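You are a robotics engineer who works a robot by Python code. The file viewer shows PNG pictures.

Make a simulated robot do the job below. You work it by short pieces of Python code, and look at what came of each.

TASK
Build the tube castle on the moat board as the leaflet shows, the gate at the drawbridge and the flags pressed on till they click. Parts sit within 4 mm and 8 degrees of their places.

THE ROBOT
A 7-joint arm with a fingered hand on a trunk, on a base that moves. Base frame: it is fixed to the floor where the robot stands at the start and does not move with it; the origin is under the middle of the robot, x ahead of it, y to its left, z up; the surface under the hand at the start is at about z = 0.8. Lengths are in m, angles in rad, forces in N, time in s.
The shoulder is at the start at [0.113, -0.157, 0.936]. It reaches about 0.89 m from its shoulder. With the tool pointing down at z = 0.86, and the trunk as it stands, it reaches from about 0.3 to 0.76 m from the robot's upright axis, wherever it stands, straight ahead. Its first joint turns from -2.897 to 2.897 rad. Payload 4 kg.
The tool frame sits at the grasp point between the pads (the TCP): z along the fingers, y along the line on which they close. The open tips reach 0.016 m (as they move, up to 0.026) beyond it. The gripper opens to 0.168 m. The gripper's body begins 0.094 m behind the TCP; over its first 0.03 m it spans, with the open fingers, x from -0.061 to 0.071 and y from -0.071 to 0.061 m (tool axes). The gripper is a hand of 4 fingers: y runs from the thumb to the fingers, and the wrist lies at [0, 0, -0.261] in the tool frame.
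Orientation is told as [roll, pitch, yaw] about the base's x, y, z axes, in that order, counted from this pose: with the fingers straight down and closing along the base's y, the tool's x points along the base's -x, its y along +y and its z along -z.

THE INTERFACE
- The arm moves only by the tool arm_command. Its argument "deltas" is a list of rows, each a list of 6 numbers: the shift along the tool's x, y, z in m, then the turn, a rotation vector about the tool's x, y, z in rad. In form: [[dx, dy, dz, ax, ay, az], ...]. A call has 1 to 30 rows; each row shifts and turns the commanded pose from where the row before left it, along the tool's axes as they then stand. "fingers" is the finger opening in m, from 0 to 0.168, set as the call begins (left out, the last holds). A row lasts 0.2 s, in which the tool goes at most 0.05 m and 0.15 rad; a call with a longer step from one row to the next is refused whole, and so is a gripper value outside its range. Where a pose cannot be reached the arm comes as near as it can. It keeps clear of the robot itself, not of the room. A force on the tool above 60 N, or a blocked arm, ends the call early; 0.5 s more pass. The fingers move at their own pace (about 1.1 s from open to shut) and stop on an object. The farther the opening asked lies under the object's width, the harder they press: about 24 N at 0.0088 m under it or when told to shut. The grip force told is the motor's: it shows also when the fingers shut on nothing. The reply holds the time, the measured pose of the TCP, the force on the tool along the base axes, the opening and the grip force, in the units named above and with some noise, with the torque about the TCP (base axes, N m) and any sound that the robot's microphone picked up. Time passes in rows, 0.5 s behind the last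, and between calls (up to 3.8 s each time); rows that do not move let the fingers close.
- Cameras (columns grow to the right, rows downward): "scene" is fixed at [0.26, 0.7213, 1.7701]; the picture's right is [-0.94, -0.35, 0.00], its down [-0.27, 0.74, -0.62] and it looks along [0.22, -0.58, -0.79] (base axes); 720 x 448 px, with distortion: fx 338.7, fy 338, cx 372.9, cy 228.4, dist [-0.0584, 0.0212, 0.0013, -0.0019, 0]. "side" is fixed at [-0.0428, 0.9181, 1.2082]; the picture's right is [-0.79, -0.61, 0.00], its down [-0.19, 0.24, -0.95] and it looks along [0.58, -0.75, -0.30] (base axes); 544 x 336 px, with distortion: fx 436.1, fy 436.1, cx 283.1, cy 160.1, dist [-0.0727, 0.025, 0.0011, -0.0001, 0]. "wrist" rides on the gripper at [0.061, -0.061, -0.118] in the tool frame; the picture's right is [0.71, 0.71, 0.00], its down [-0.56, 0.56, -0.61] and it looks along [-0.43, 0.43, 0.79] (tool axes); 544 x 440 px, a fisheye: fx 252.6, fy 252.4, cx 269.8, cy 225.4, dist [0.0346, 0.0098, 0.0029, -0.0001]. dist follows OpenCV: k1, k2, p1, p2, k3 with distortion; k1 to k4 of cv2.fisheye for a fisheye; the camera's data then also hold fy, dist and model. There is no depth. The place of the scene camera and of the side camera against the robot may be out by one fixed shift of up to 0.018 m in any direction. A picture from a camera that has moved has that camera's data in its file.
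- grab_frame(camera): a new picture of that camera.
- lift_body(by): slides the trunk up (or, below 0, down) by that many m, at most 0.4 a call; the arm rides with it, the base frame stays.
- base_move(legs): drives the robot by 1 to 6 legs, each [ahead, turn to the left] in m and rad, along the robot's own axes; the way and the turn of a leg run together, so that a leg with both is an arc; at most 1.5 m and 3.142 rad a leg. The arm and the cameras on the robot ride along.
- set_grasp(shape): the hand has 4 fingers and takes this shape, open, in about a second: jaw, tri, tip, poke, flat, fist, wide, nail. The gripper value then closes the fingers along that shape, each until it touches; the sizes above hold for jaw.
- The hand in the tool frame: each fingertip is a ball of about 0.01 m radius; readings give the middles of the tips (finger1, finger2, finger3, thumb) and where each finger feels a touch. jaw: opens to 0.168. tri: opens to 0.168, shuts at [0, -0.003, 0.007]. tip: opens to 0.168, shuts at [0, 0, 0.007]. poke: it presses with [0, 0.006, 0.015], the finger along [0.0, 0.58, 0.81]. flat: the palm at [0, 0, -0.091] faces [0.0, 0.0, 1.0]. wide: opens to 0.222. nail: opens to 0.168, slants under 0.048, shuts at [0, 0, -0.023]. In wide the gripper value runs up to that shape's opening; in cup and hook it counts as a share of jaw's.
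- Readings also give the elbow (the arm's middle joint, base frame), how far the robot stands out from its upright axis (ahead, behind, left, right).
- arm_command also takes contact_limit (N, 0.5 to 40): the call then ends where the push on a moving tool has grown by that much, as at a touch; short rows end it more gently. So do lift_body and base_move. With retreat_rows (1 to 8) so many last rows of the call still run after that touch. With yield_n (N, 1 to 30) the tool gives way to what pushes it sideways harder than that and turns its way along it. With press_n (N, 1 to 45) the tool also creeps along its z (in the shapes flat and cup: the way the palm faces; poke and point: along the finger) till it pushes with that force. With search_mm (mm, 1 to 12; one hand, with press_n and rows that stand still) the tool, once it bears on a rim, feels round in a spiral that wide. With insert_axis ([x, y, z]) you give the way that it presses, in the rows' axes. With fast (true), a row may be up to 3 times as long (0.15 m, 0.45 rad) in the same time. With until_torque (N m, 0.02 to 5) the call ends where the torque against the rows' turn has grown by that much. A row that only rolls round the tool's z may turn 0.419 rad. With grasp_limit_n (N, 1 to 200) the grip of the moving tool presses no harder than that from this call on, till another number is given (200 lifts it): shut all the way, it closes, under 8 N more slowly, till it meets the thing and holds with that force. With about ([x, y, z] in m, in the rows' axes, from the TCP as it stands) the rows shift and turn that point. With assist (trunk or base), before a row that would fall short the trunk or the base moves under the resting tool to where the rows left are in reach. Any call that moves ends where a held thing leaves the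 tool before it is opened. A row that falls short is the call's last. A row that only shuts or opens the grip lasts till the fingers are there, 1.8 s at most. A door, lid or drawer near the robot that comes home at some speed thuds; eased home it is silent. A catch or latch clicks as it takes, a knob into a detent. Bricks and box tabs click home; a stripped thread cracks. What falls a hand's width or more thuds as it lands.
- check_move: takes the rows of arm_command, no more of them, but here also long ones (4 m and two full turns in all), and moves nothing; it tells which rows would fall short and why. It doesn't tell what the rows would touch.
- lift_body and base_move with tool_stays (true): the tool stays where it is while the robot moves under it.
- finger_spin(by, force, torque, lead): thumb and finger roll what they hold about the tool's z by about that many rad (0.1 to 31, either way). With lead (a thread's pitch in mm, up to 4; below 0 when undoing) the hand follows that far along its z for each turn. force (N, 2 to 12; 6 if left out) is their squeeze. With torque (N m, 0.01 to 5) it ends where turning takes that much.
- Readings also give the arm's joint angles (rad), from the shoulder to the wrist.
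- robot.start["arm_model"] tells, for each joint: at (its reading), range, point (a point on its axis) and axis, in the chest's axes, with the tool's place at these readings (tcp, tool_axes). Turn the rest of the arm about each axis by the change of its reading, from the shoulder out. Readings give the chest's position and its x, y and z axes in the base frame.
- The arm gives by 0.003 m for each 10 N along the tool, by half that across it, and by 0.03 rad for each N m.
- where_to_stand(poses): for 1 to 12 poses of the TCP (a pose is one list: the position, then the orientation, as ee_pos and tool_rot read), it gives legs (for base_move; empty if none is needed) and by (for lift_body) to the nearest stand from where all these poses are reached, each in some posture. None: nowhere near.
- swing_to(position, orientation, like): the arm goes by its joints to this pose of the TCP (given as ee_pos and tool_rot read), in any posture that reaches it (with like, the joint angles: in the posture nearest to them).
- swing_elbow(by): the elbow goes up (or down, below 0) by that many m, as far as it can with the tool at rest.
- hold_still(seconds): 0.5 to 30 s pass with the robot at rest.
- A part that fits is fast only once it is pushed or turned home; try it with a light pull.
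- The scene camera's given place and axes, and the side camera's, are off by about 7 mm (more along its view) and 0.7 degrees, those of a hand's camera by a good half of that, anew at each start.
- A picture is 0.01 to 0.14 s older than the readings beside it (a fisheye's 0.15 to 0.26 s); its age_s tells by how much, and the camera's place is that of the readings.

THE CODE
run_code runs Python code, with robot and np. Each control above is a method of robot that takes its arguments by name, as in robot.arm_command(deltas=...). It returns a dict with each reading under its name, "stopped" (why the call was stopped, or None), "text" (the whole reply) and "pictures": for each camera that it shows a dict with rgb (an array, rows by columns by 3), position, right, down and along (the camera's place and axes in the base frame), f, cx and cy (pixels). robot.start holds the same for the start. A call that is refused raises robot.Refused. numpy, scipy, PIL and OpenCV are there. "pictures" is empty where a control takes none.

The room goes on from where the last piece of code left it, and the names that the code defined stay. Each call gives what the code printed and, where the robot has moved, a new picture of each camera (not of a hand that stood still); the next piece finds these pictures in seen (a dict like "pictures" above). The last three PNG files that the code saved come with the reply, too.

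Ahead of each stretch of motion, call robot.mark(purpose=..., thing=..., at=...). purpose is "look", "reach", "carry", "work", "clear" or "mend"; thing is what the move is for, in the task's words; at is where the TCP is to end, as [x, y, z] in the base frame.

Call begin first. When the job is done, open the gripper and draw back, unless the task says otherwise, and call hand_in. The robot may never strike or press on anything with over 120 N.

Request:
begin()

```text
The code runs in /workdir/runs/start0.
t: 0.0
ee_pos: [0.3636, -0.1361, 1.0547]
tool_rot: [-0.001, 0.0, -0.001]
wrist_force: [-0.1, 0.1, 0.2]
ft_torque: [-0.01, -0.04, 0.01]
gripper_width: 0.168
gripper_force: 0.0
shape: jaw
fingertips: [[0.0929, -0.0003, 0.0078], [0.0003, 0.0927, 0.0069], [-0.0928, -0.0005, 0.0071], [0.0, -0.0934, 0.0073]]
joint angles: [1.248, -1.14, -0.22, 1.792, -0.717, 1.571, -0.962]
elbow: [0.089, -0.1577, 1.2806]
trunk travel left (down, up): [-0.5, 0.09]
robot x, y, heading: [0.0021, 0.0009, 0.001]
stands out: [0.467, 0.255, 0.267, 0.267]
chest position: [-0.0013, 0.0004, 1.0155]
chest axes: [[1.0, 0.0, 0.0], [0.0, 1.0, 0.0], [0.0, 0.0, 1.0]]
at 0 s; pictures: scene, wrist, side
```

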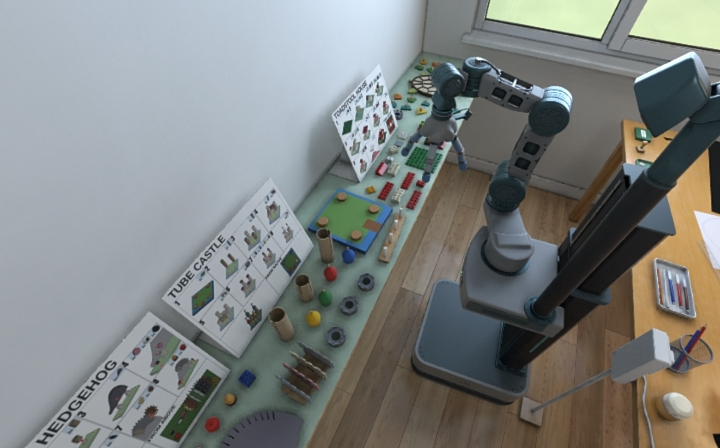

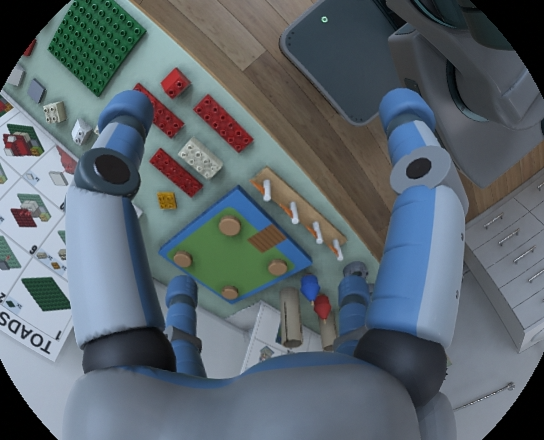

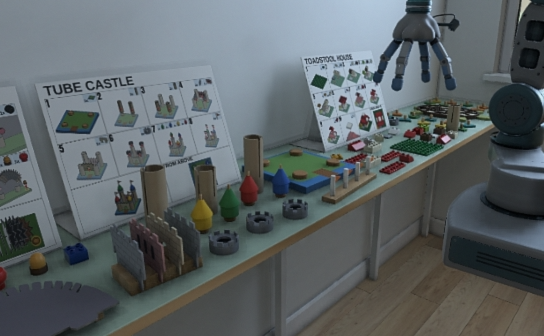

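```python
from PIL import Image
import cv2, json
print(robot.start.keys())
for k,v in robot.start.items():
    if k not in('pictures','text'): print(k,v)
P=robot.start['pictures']
for k,v in P.items():
    print(k,{a:b for a,b in v.items() if a!='rgb'})
def crop(p,box,s,name):
    im=Image.fromarray(p['rgb'] if isinstance(p,dict) else p).crop(box)
    im=im.resize((int(im.width*s),int(im.height*s)),Image.LANCZOS); im.save(name)
crop(P['side'],(30,60,250,230),6,'a.png')
crop(P['scene'],(155,170,325,360),6,'b.png')
crop(P['scene'],(250,170,430,420),5,'c.png')
```

```text
dict_keys(['stopped', 'text', 't', 'ee_pos', 'tool_rot', 'wrist_force', 'ft_torque', 'gripper_width', 'gripper_force', 'shape', 'fingertips', 'joint angles', 'elbow', 'trunk travel left (down, up)', 'robot x, y, heading', 'stands out', 'chest position', 'chest axes', 'pictures', 'arm_model'])
stopped None
t 0.0
ee_pos [0.3636, -0.1361, 1.0547]
tool_rot [-0.001, 0.0, -0.001]
wrist_force [-0.1, 0.1, 0.2]
ft_torque [-0.01, -0.04, 0.01]
gripper_width 0.168
gripper_force 0.0
shape jaw
fingertips [[0.0929, -0.0003, 0.0078], [0.0003, 0.0927, 0.0069], [-0.0928, -0.0005, 0.0071], [0.0, -0.0934, 0.0073]]
joint angles [1.248, -1.14, -0.22, 1.792, -0.717, 1.571, -0.962]
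elbow [0.089, -0.1577, 1.2806]
trunk travel left (down, up) [-0.5, 0.09]
robot x, y, heading [0.0021, 0.0009, 0.001]
stands out [0.467, 0.255, 0.267, 0.267]
chest position [-0.0013, 0.0004, 1.0155]
chest axes [[1.0, 0.0, 0.0], [0.0, 1.0, 0.0], [0.0, 0.0, 1.0]]
arm_model {'at': [1.24861, -1.13918, -0.22078, 1.79193, -0.71803, 1.57027, -0.9622], 'range': [[-2.86234, 2.86234], [-2.35619, 2.35619], [-1.46608, 2.05949], [0.03491, 2.56563], [-1.46608, 1.46608], [-2.00713, 2.00713], [-3.00197, 3.00197]], 'point': [[0.06, 0.0, -0.1597], [0.1126, -0.1574, -0.0797], [0.1126, -0.1574, 0.0001], [0.0904, -0.155, 0.2638], [0.3006, -0.1781, 0.2997], [0.3621, -0.1353, 0.2997], [0.3621, -0.1352, 0.2297]], 'axis': [[0.0, 0.0, -1.0], [0.0, 0.0, -1.0], [0.1092, 0.994, 0.0], [0.1092, 0.994, 0.0], [-0.0005, 0.0, -1.0], [-0.5717, 0.8205, 0.0003], [0.0, 0.0003, -1.0]], 'slides': [False, False, False, False, False, False, False], 'tcp': [0.3621, -0.1352, 0.0389], 'tool_axes': [[-1.0, 0.0, 0.0], [0.0, 1.0, 0.0003], [0.0, 0.0003, -1.0]]}
scene {'position': array([0.26  , 0.7213, 1.7701]), 'right': array([-0.9372, -0.3487,  0.    ]), 'down': array([-0.2739,  0.7362, -0.6188]), 'along': array([ 0.2158, -0.58  , -0.7855]), 'f': 338.7, 'cx': 372.9, 'cy': 228.4, 'fy': 338.0, 'dist': array([-0.0584,  0.0212,  0.0013, -0.0019,  0.    ]), 'model': 'radial', 'age_s': 0.08}
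wrist {'position': array([ 0.2981, -0.1966,  1.1726]), 'right': array([-7.065e-01,  7.077e-01,  1.000e-04]), 'down': array([0.5584, 0.5574, 0.6143]), 'along': array([ 0.4347,  0.4341, -0.7891]), 'f': 252.6, 'cx': 269.8, 'cy': 225.4, 'fy': 252.4, 'dist': array([ 0.0346,  0.0098,  0.0029, -0.0001]), 'model': 'fisheye', 'age_s': 0.253}
side {'position': array([-0.0428,  0.9181,  1.2082]), 'right': array([-0.7903, -0.6127,  0.    ]), 'down': array([-0.1859,  0.2397, -0.9529]), 'along': array([ 0.5839, -0.7531, -0.3033]), 'f': 436.1, 'cx': 283.1, 'cy': 160.1, 'fy': 436.1, 'dist': array([-0.0727,  0.025 ,  0.0011, -0.0001,  0.    ]), 'model': 'radial', 'age_s': 0.115}
at 0 s; pictures: a.png, b.png, c.png
```

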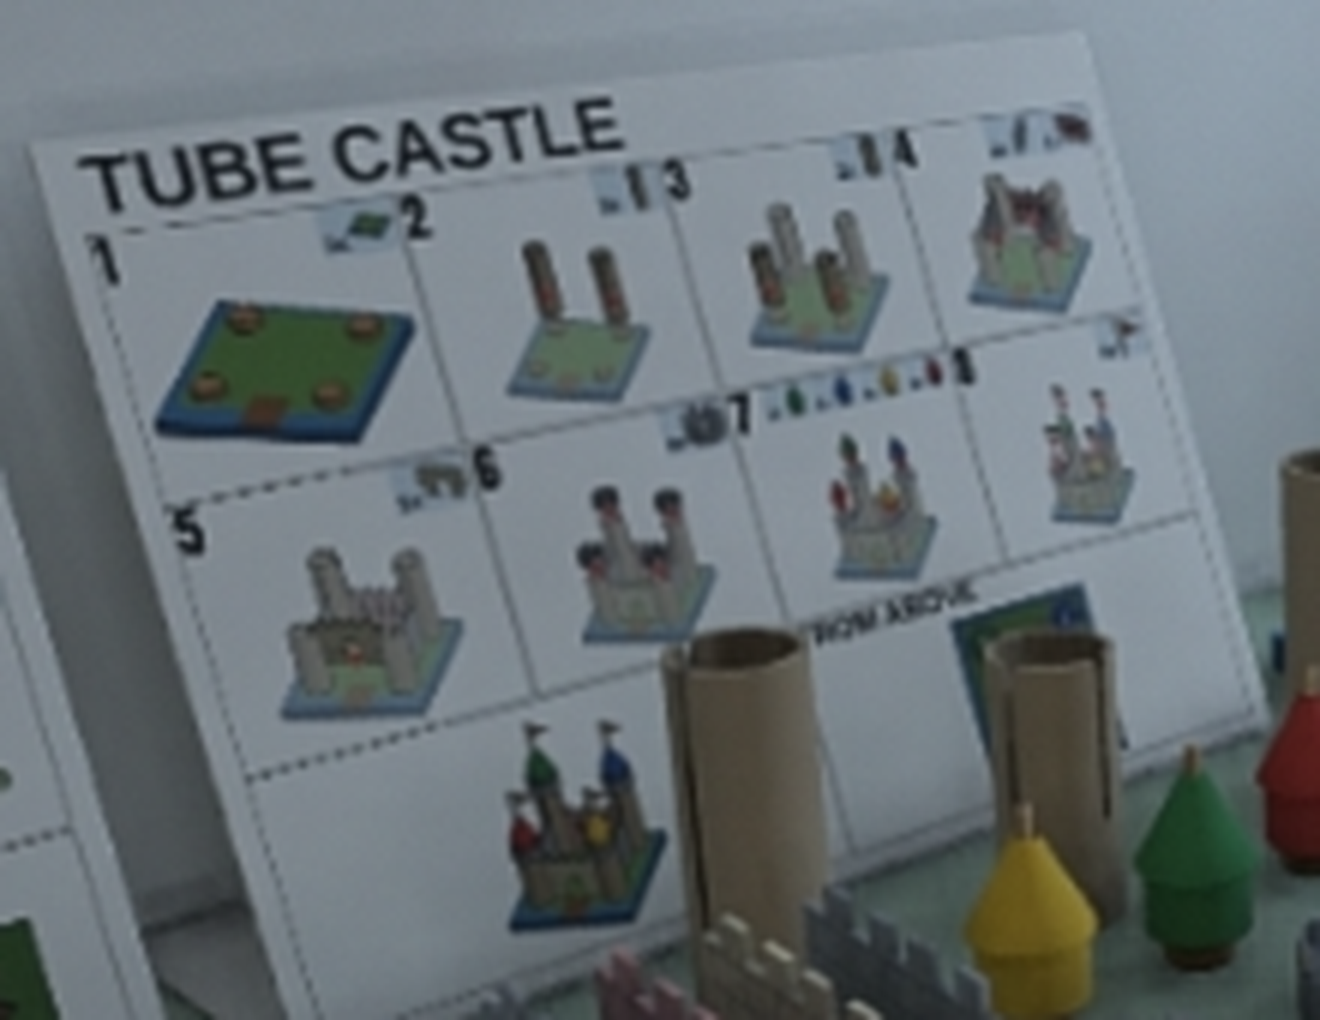

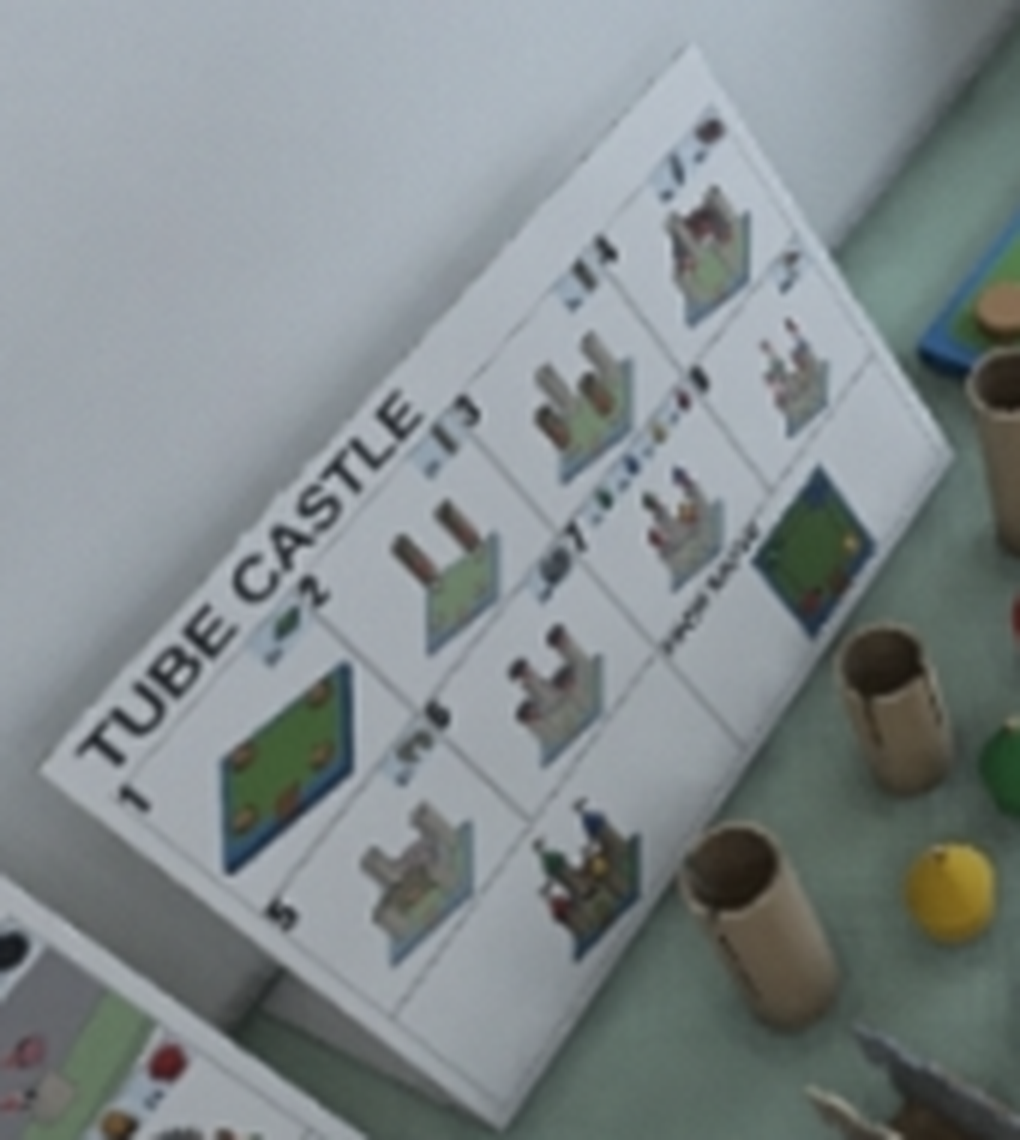

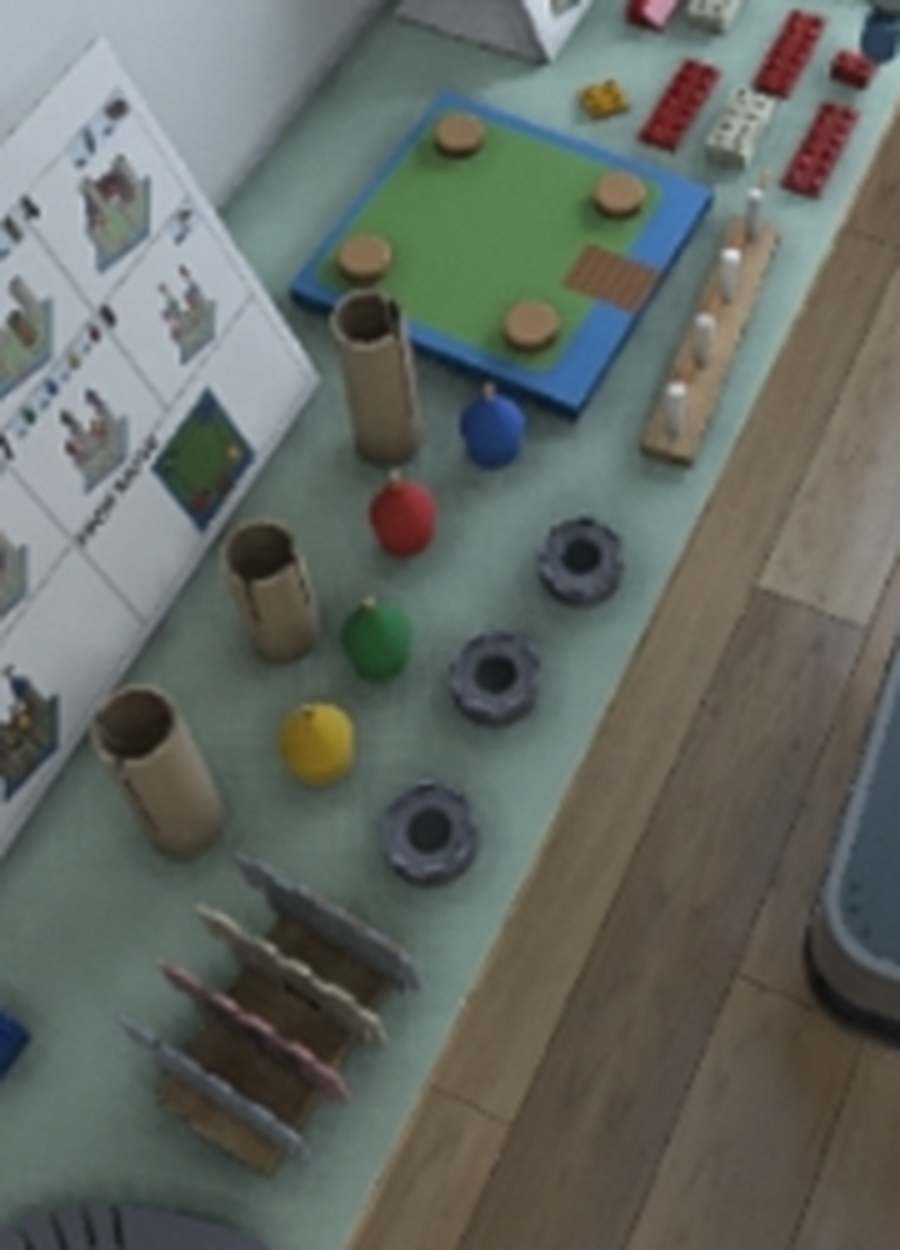

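```python
def grab(cam,n=1):
    fr=[]
    for i in range(n):
        r=robot.grab_frame(camera=cam)
        p=r['pictures'][cam] if 'pictures' in r else r
        fr.append(p['rgb'].astype(np.float32))
    q=dict(p); q['rgb']=np.clip(np.mean(fr,0),0,255).astype(np.uint8); q['f32']=np.mean(fr,0)
    return q
r=robot.grab_frame(camera='side'); print(r.keys()); print(r.get('text'))
S0=grab('scene',8); D0=grab('side',8); W0=grab('wrist',8)
crop(S0,(370,40,490,220),7,'a.png')
crop(D0,(340,70,510,210),7,'b.png')
crop(D0,(90,120,400,310),4.5,'c.png')
```

```text
dict_keys(['stopped', 'text', 'taken', 'pictures'])
taken
at 0 s; pictures: a.png, b.png, c.png
```

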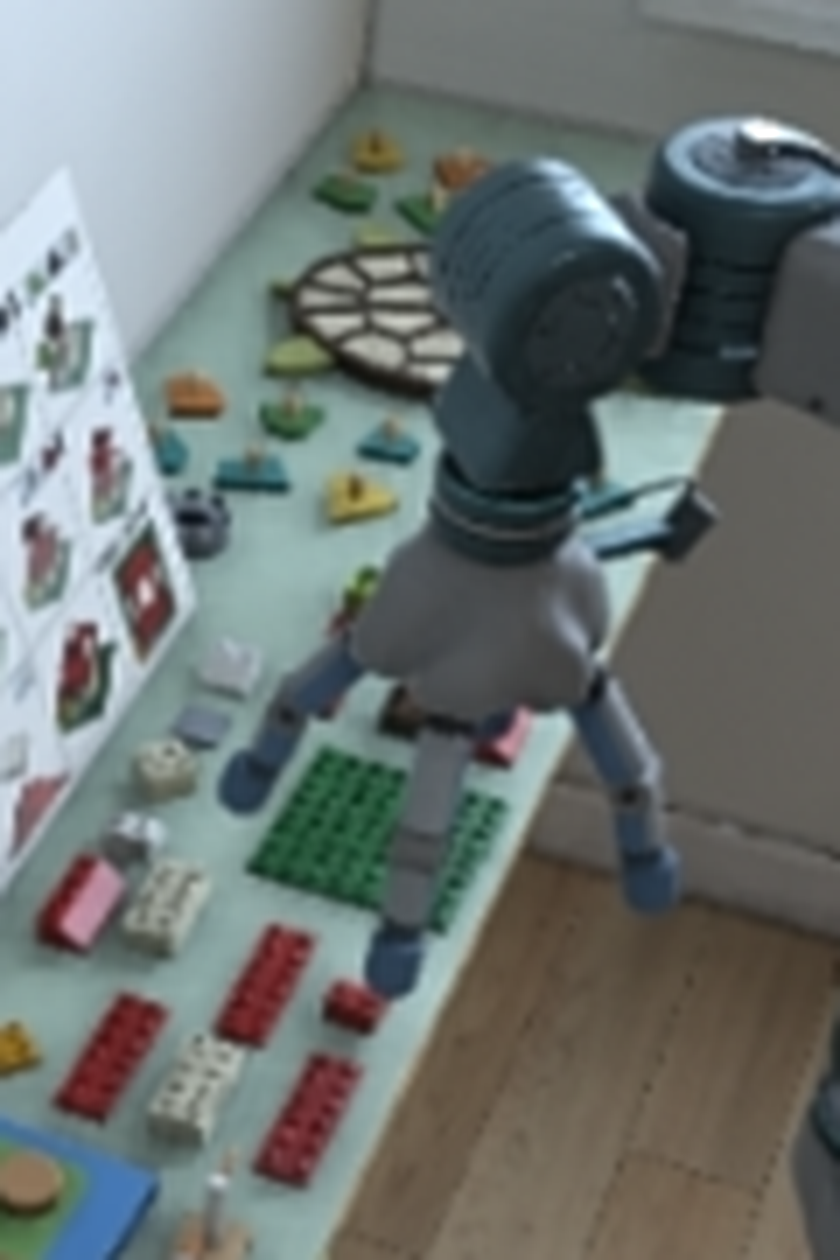

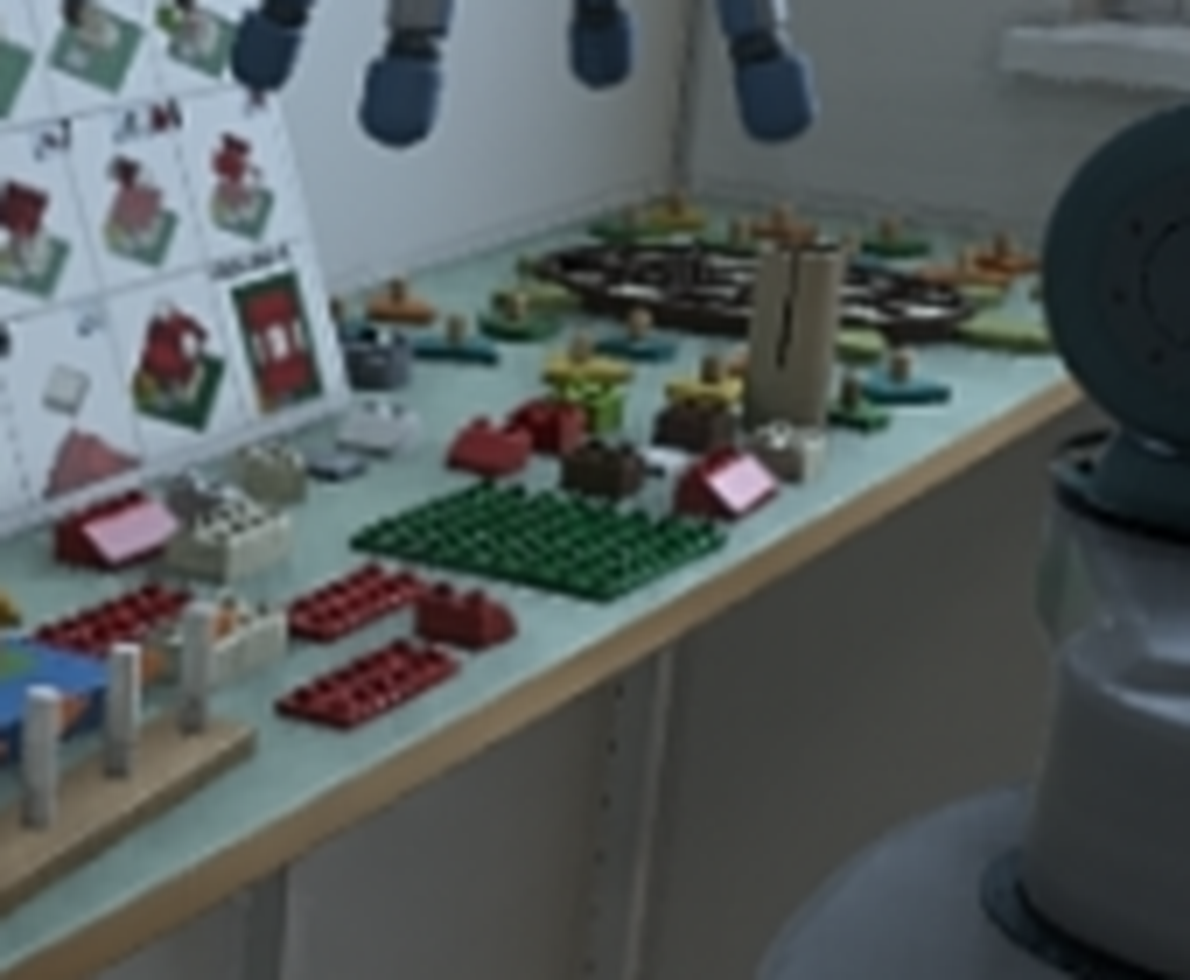

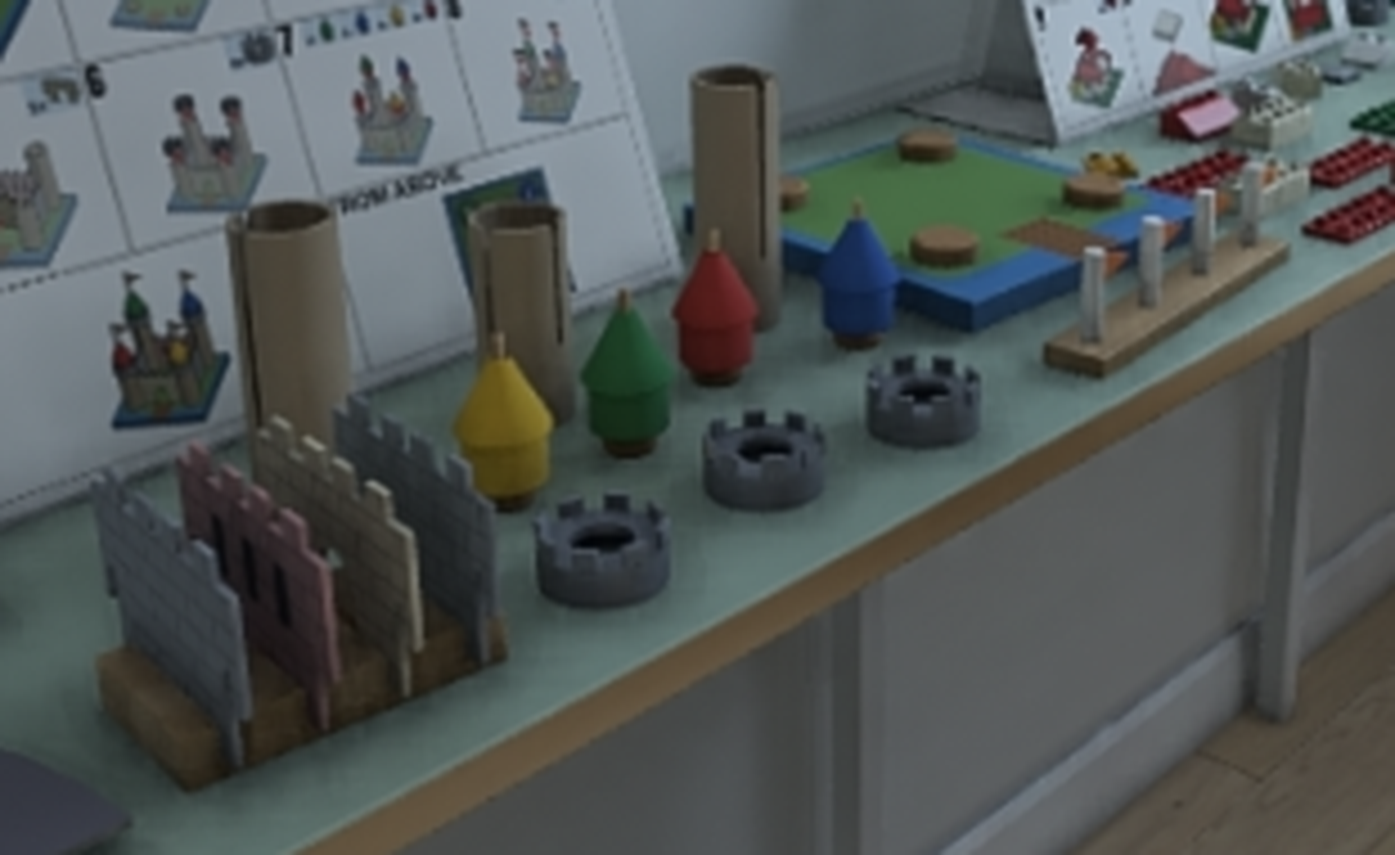

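```python
from scipy.spatial.transform import Rotation as Rot
from scipy.optimize import least_squares
def camR(p): 
    M=np.array([p['right'],p['down'],p['along']],float)
    U,_,Vt=np.linalg.svd(M); return U@Vt
def proj(p,X):
    X=np.atleast_2d(np.asarray(X,float)); Y=(X-p['position'])@camR(p).T
    d=p['dist']
    if p['model']=='fisheye':
        r=np.hypot(Y[:,0],Y[:,1]); th=np.arctan2(r,Y[:,2])
        td=th*(1+d[0]*th**2+d[1]*th**4+d[2]*th**6+d[3]*th**8)
        s=td/np.maximum(r,1e-12); x=Y[:,0]*s; y=Y[:,1]*s
    else:
        a=Y[:,0]/Y[:,2]; b=Y[:,1]/Y[:,2]; r2=a*a+b*b
        k=1+d[0]*r2+d[1]*r2**2+d[4]*r2**3
        x=a*k+2*d[2]*a*b+d[3]*(r2+2*a*a); y=b*k+d[2]*(r2+2*b*b)+2*d[3]*a*b
    return np.stack([p['f']*x+p['cx'],p['fy']*y+p['cy']],1)
def ray(p,uv):
    uv=np.atleast_2d(np.asarray(uv,float)); d=p['dist']
    x=(uv[:,0]-p['cx'])/p['f']; y=(uv[:,1]-p['cy'])/p['fy']
    if p['model']=='fisheye':
        td=np.hypot(x,y); th=td.copy()
        for i in range(30): th=td/(1+d[0]*th**2+d[1]*th**4+d[2]*th**6+d[3]*th**8)
        s=np.sin(th)/np.maximum(td,1e-12); Y=np.stack([x*s,y*s,np.cos(th)],1)
    else:
        a=x.copy();b=y.copy()
        for i in range(30):
            r2=a*a+b*b;k=1+d[0]*r2+d[1]*r2**2+d[4]*r2**3
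            a,b=(x-2*d[2]*a*b-d[3]*(r2+2*a*a))/k,(y-d[2]*(r2+2*b*b)-2*d[3]*a*b)/k
        Y=np.stack([a,b,np.ones_like(a)],1); Y/=np.linalg.norm(Y,axis=1)[:,None]
    return Y@camR(p)
def onz(p,uv,z):
    r=ray(p,uv); t=(z-p['position'][2])/r[:,2]; return np.squeeze(p['position']+r*t[:,None])
def tri(obs):
    A=np.zeros((3,3));b=np.zeros(3);rs=[]
    for p,uv in obs:
        r=ray(p,uv)[0];M=np.eye(3)-np.outer(r,r);A+=M;b+=M@p['position'];rs.append((M,p['position']))
    X=np.linalg.solve(A,b); return X,[round(float(np.linalg.norm(M@(X-c)))*1000,1) for M,c in rs]
def warp(p,o,ex,ey,w,h,res):
    u,v=np.meshgrid(np.arange(int(w/res)),np.arange(int(h/res)))
    X=np.array(o)+u.reshape(-1,1)*res*np.array(ex)+v.reshape(-1,1)*res*np.array(ey)
    uv=proj(p,X).astype(np.float32)
    return cv2.remap(p['rgb'],uv[:,0].reshape(u.shape),uv[:,1].reshape(u.shape),cv2.INTER_CUBIC)
def gcrop(p,box,s,name=None,step=10,pts=None,gain=1.0,lines=None):
    rgb=p['rgb'] if isinstance(p,dict) else p
    x0,y0,x1,y1=box
    M=np.array([[s,0,-x0*s],[0,s,-y0*s]],float)
    src=(p['f32'] if isinstance(p,dict) and 'f32' in p else rgb.astype(np.float32))
    im=cv2.warpAffine(src,M,(int((x1-x0)*s),int((y1-y0)*s)),flags=cv2.INTER_CUBIC)
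    im=np.ascontiguousarray(np.clip(im*gain,0,255).astype(np.uint8))
    if step:
        for x in range(int(np.ceil(x0/step))*step,x1,step):
            cv2.line(im,(int((x-x0)*s),0),(int((x-x0)*s),8),(255,255,0),1); cv2.putText(im,str(x),(int((x-x0)*s)-12,20),0,0.38,(255,255,0),1)
            for y in range(int(np.ceil(y0/step))*step,y1,step): cv2.circle(im,(int((x-x0)*s),int((y-y0)*s)),1,(255,255,0),-1)
        for y in range(int(np.ceil(y0/step))*step,y1,step):
            cv2.line(im,(0,int((y-y0)*s)),(8,int((y-y0)*s)),(255,255,0),1); cv2.putText(im,str(y),(10,int((y-y0)*s)+4),0,0.38,(255,255,0),1)
    if pts is not None:
        for q in np.atleast_2d(pts): cv2.circle(im,(int(round((q[0]-x0)*s)),int(round((q[1]-y0)*s))),2,(255,0,255),-1)
    if lines is not None:
        for L in lines:
            q=np.round((np.asarray(L)-[x0,y0])*s*16).astype(np.int32); cv2.polylines(im,[q],False,(255,0,255),1,cv2.LINE_AA,4)
    if name: Image.fromarray(im).save(name)
    return im
gcrop(S0,(300,180,420,280),10,'a.png',gain=1.2)
gcrop(D0,(230,125,385,215),9,'b.png',gain=1.5)
gcrop(W0,(150,160,380,360),5.5,'c.png',gain=1.2)
```

```text
at 0 s; pictures: a.png, b.png, c.png
```

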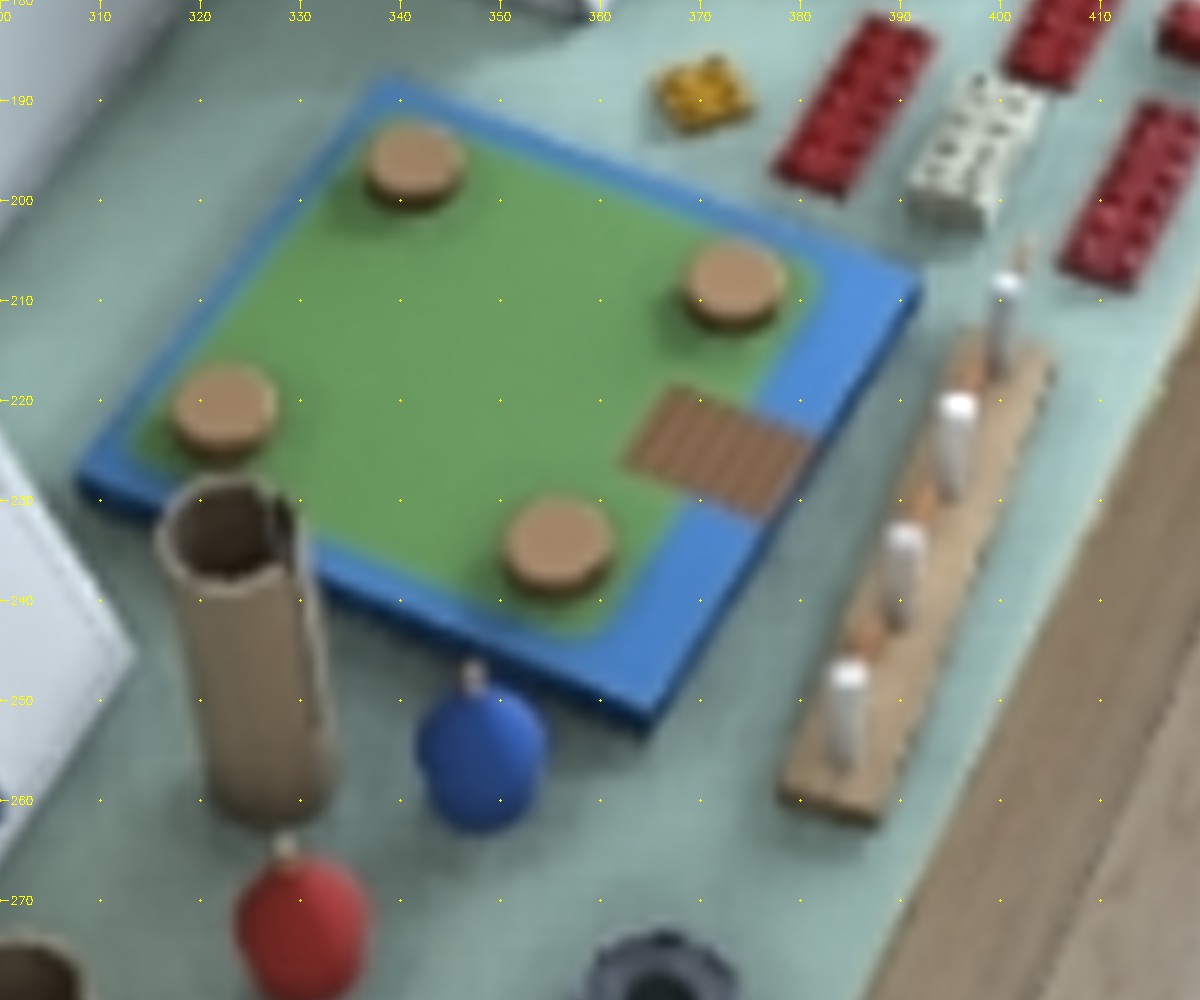

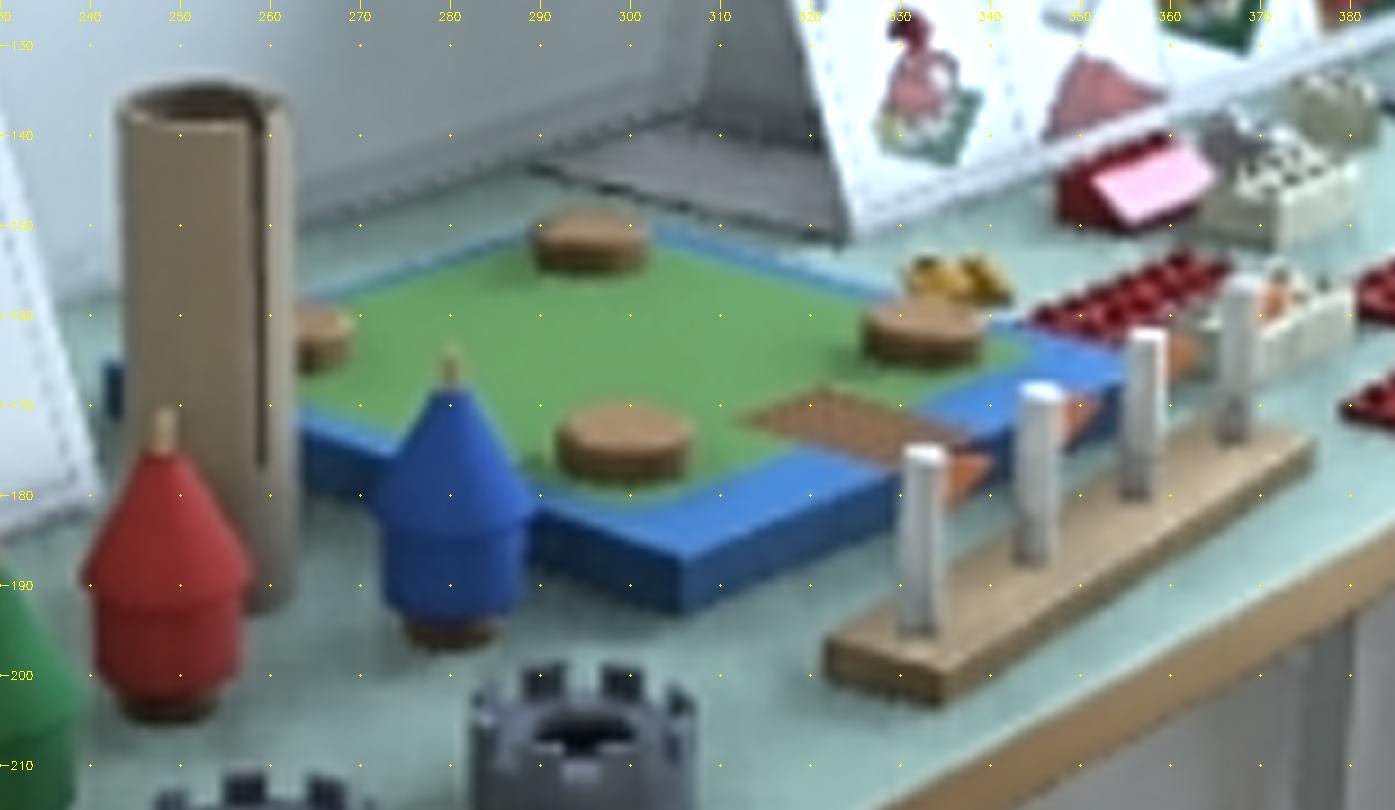

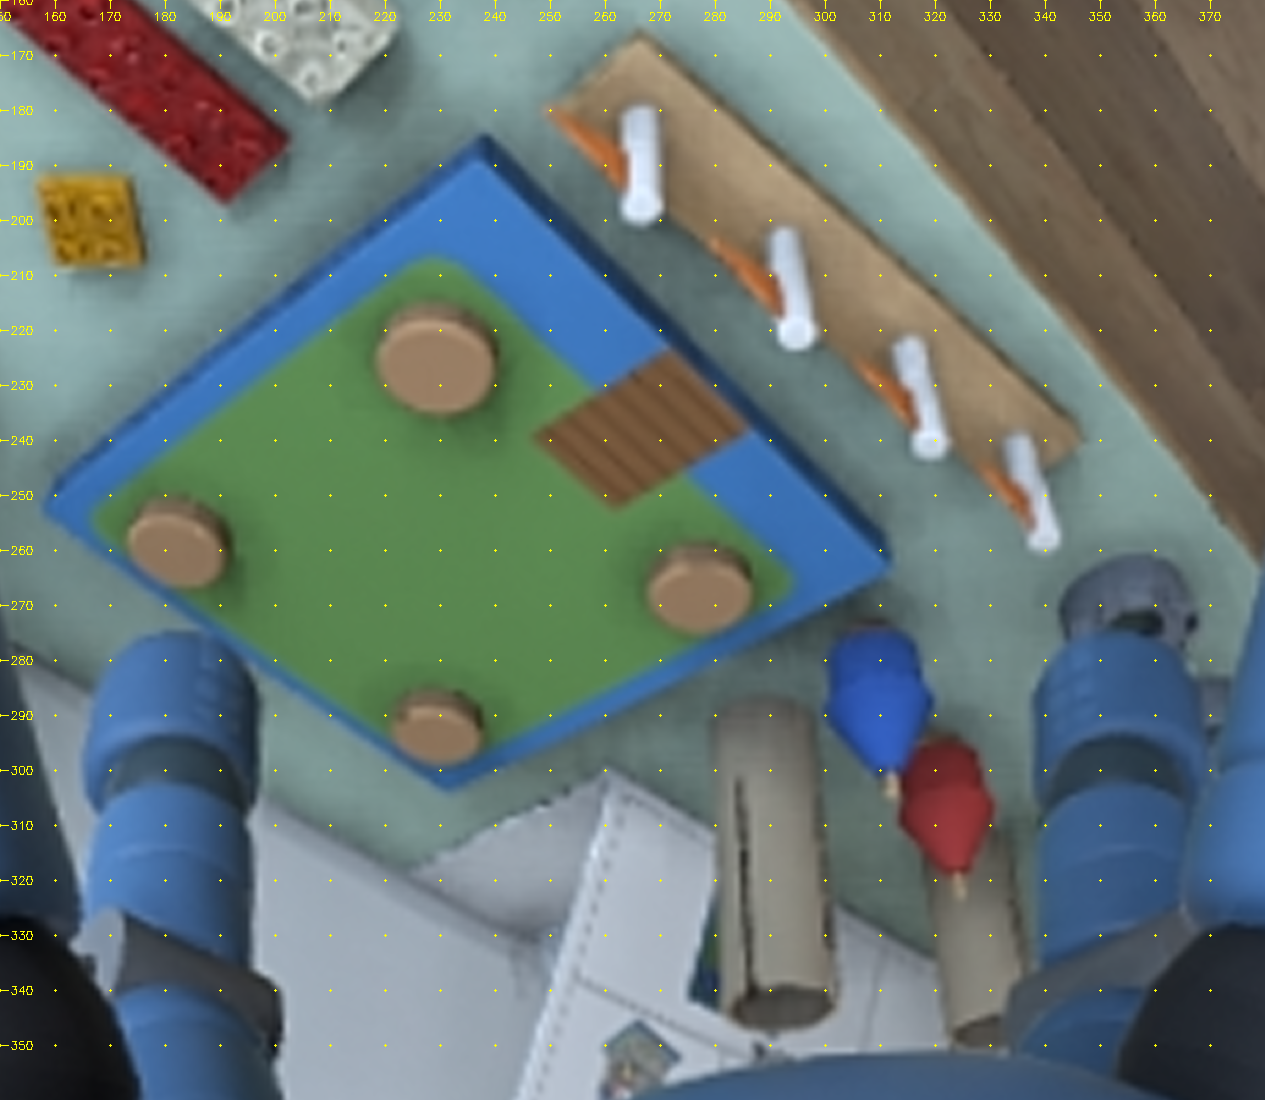

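```python
np.set_printoptions(precision=4,suppress=True,linewidth=150)
LM={'pFR':[(373.4,207.9),(332.7,159.8),(229.3,226.3)],'pFL':[(355.8,233.9),(299.5,172.6),(277.3,268.0)],
'pBR':[(341.4,195.8),(295.7,150.4),(182.3,259.7)],'pBL':[(322.4,220.5),None,(229.7,293.7)],
'cFR':[(392,207.5),None,(237,189)],'cFL':[(364.8,250.8),(305.7,187),(312,262.5)],'cBR':[(338.5,186.8),None,(157.5,252.5)],'cBL':[(307.5,227),(241.7,165.3),(231.3,303.7)],
'f1':[(400.7,208.3),(367.8,156.5),(266.6,197.6)],'f2':[(395.8,220.5),(357.4,162.3),(294.7,220.4)],'f3':[(390.5,233.6),(345.6,168.4),(319.1,240.5)],'f4':[(384.9,247.5),(332.6,175.4),(339.8,257.6)],
'blue':[(347.4,247),(280.1,164),(312.2,304.8)],'red':[(328.6,264.3),(248.2,171),(324.7,322.5)]}
for k,v in LM.items():
    print(k,*tri([(c,u) for c,u in zip((S0,D0,W0),v) if u]))
gcrop(S0,(260,255,385,415),8,'a.png',gain=1.3)
gcrop(D0,(100,155,315,305),6.5,'b.png',gain=1.7)
gcrop(W0,(0,0,200,200),6,'c.png',gain=1.2)
```

```text
pFR [ 0.5412 -0.0574  0.8424] [6.2, 7.1, 9.9]
pFL [0.5568 0.0763 0.8402] [5.8, 6.0, 9.4]
pBR [ 0.6766 -0.0716  0.8411] [5.1, 7.3, 10.3]
pBL [0.6935 0.0638 0.8339] [6.0, 6.0]
cFR [ 0.4822 -0.0936  0.8226] [5.9, 5.9]
cFL [0.5048 0.1234 0.8287] [6.2, 5.6, 9.1]
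cBR [ 0.7132 -0.1195  0.8235] [7.3, 7.3]
cBL [0.7334 0.1005 0.8296] [4.9, 6.4, 9.0]
f1 [ 0.4412 -0.0655  0.871 ] [5.8, 5.1, 8.1]
f2 [ 0.4401 -0.0066  0.8703] [6.1, 5.2, 8.0]
f3 [0.4392 0.0532 0.8699] [6.2, 5.7, 8.3]
f4 [0.4383 0.1132 0.8693] [6.1, 5.9, 8.5]
blue [0.547  0.168  0.8891] [4.9, 5.7, 8.3]
red [0.5741 0.2483 0.8887] [6.0, 5.2, 9.0]
at 0 s; pictures: a.png, b.png, c.png
```

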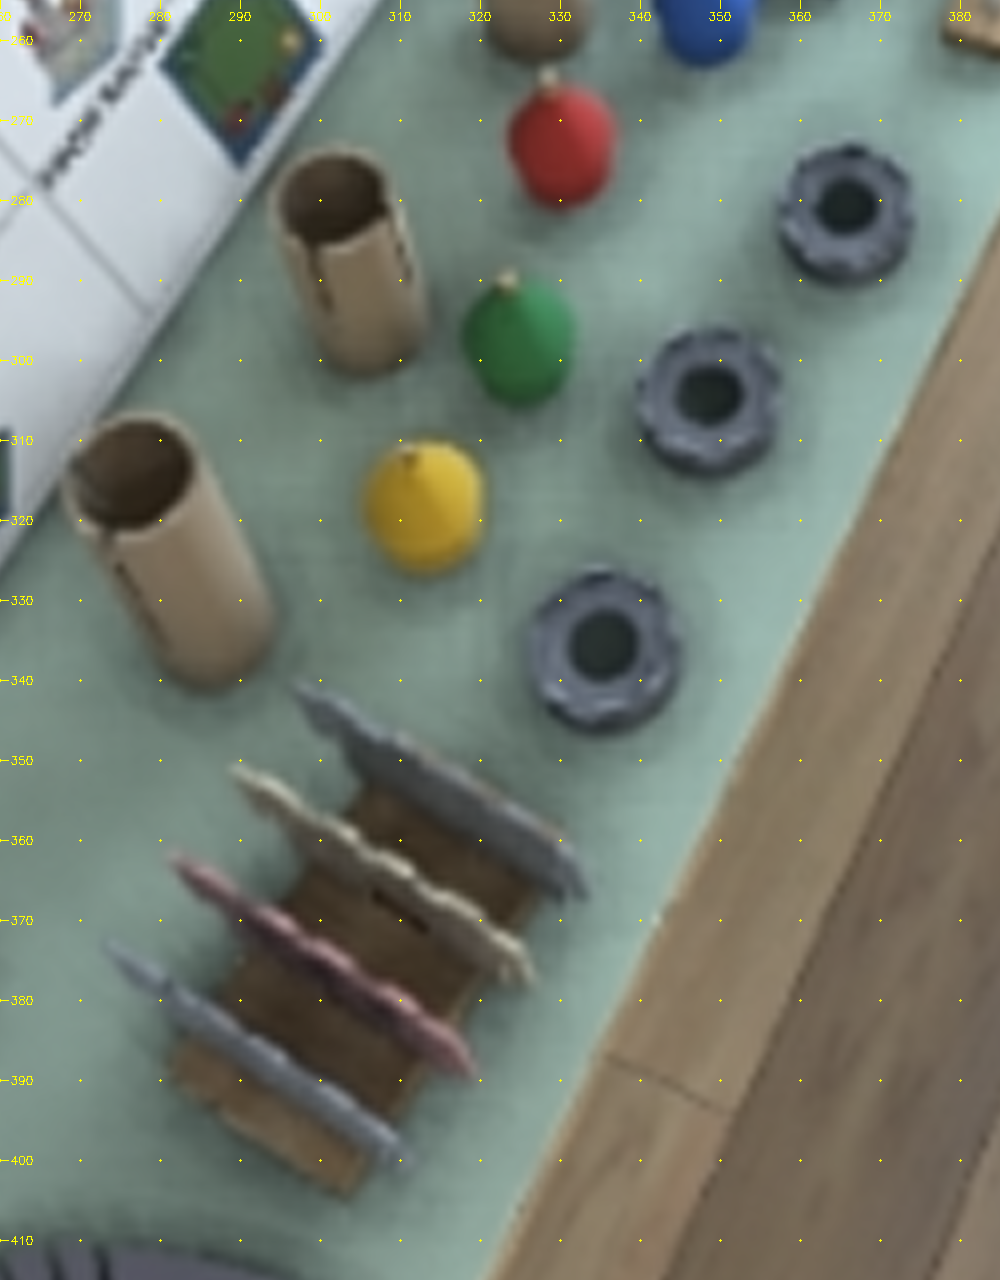

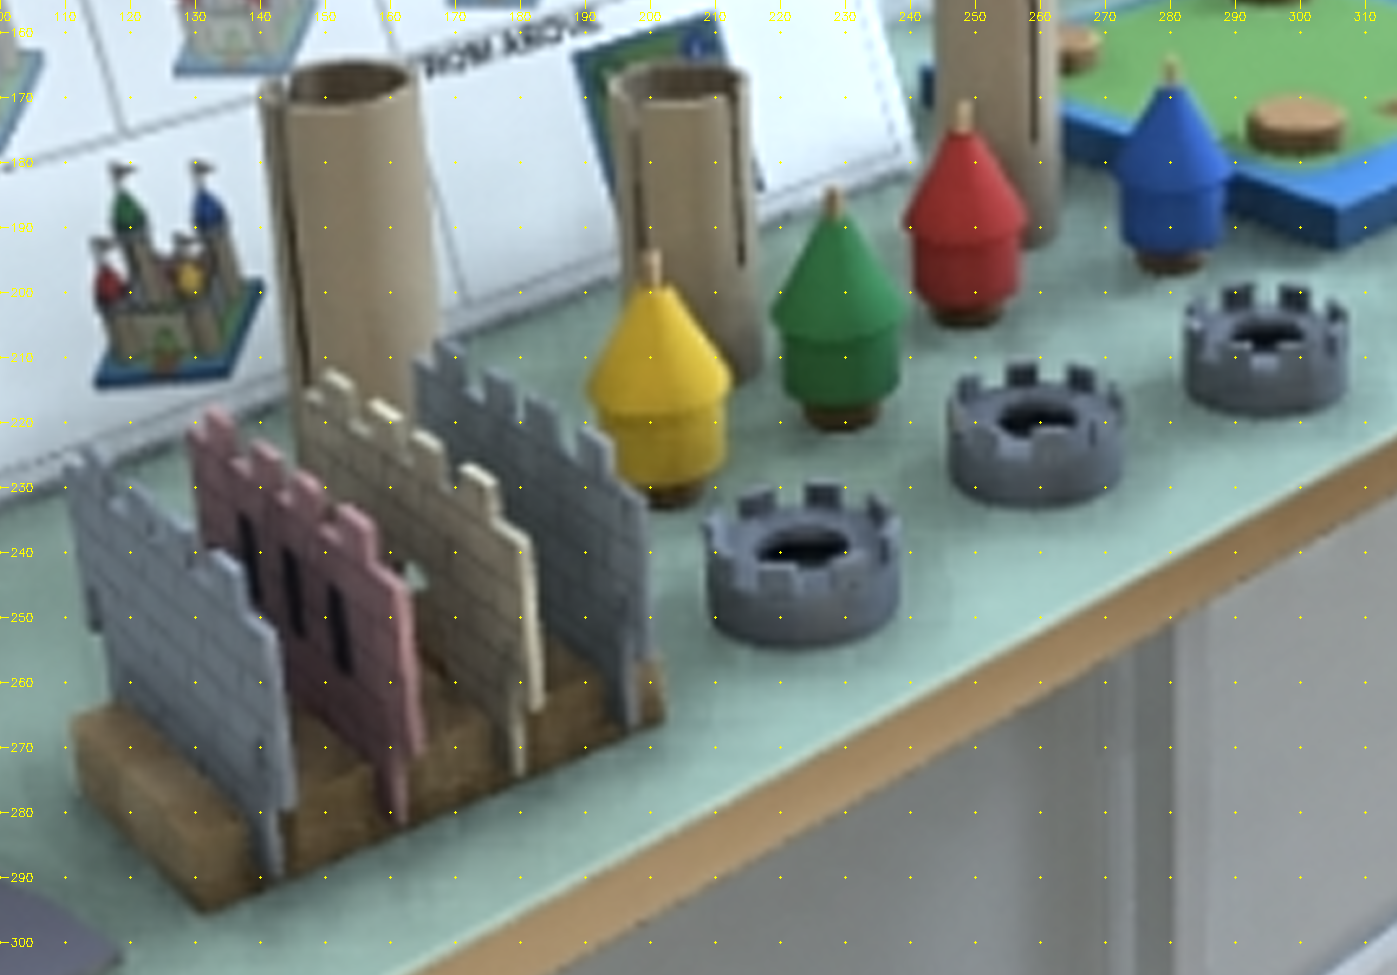

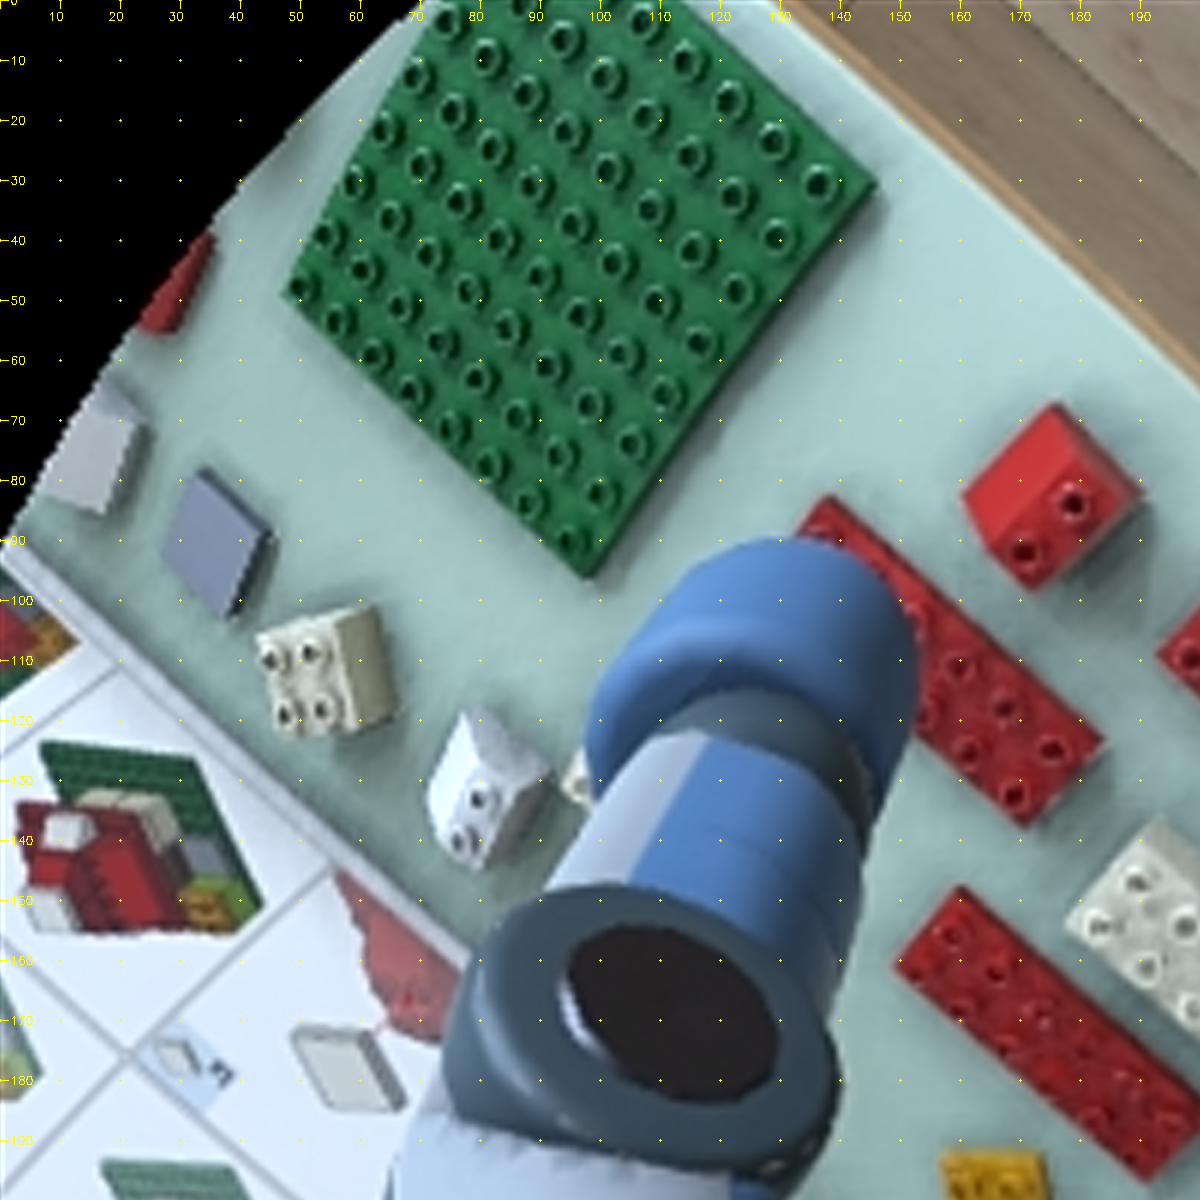

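```python
R0=np.diag([-1.,1,-1])
def toolR(rpy): return Rot.from_euler('xyz',rpy).as_matrix()@R0
st=robot.start
T0=np.array(st['ee_pos']);Rt=toolR(st['tool_rot'])
tipsW=T0+np.array(st['fingertips'])@Rt.T
print(tipsW)
gcrop(S0,(395,100,480,190),12,'a.png',gain=1.2,pts=proj(S0,tipsW))
gcrop(D0,(360,0,470,100),11,'b.png',gain=1.6,pts=proj(D0,tipsW))
gcrop(W0,(60,60,480,380),3,'c.png',gain=1.2,pts=proj(W0,tipsW),step=20)
print(Rt.T@(W0['position']-T0), camR(W0)@Rt)
for i in range(3):
    q=robot.grab_frame(camera='wrist')['pictures']['wrist']; print(q['position'],q['along'],q['right'])
print(robot.start['pictures']['wrist']['position'])
```

```text
[[ 0.2707 -0.1363  1.0469]
 [ 0.3634 -0.0434  1.0477]
 [ 0.4564 -0.1367  1.0476]
 [ 0.3635 -0.2295  1.0475]]
[ 0.0654 -0.0607 -0.1178] [[ 0.7072  0.707  -0.0008]
 [-0.5579  0.5574 -0.6149]
 [-0.4343  0.4353  0.7886]]
[ 0.2981 -0.1966  1.1726] [ 0.4347  0.4341 -0.7891] [-0.7065  0.7077  0.0001]
[ 0.2981 -0.1966  1.1726] [ 0.4347  0.4341 -0.7891] [-0.7065  0.7077  0.0001]
[ 0.2981 -0.1966  1.1726] [ 0.4347  0.4341 -0.7891] [-0.7065  0.7077  0.0001]
[ 0.2981 -0.1966  1.1726]
at 0 s; pictures: a.png, b.png, c.png
```

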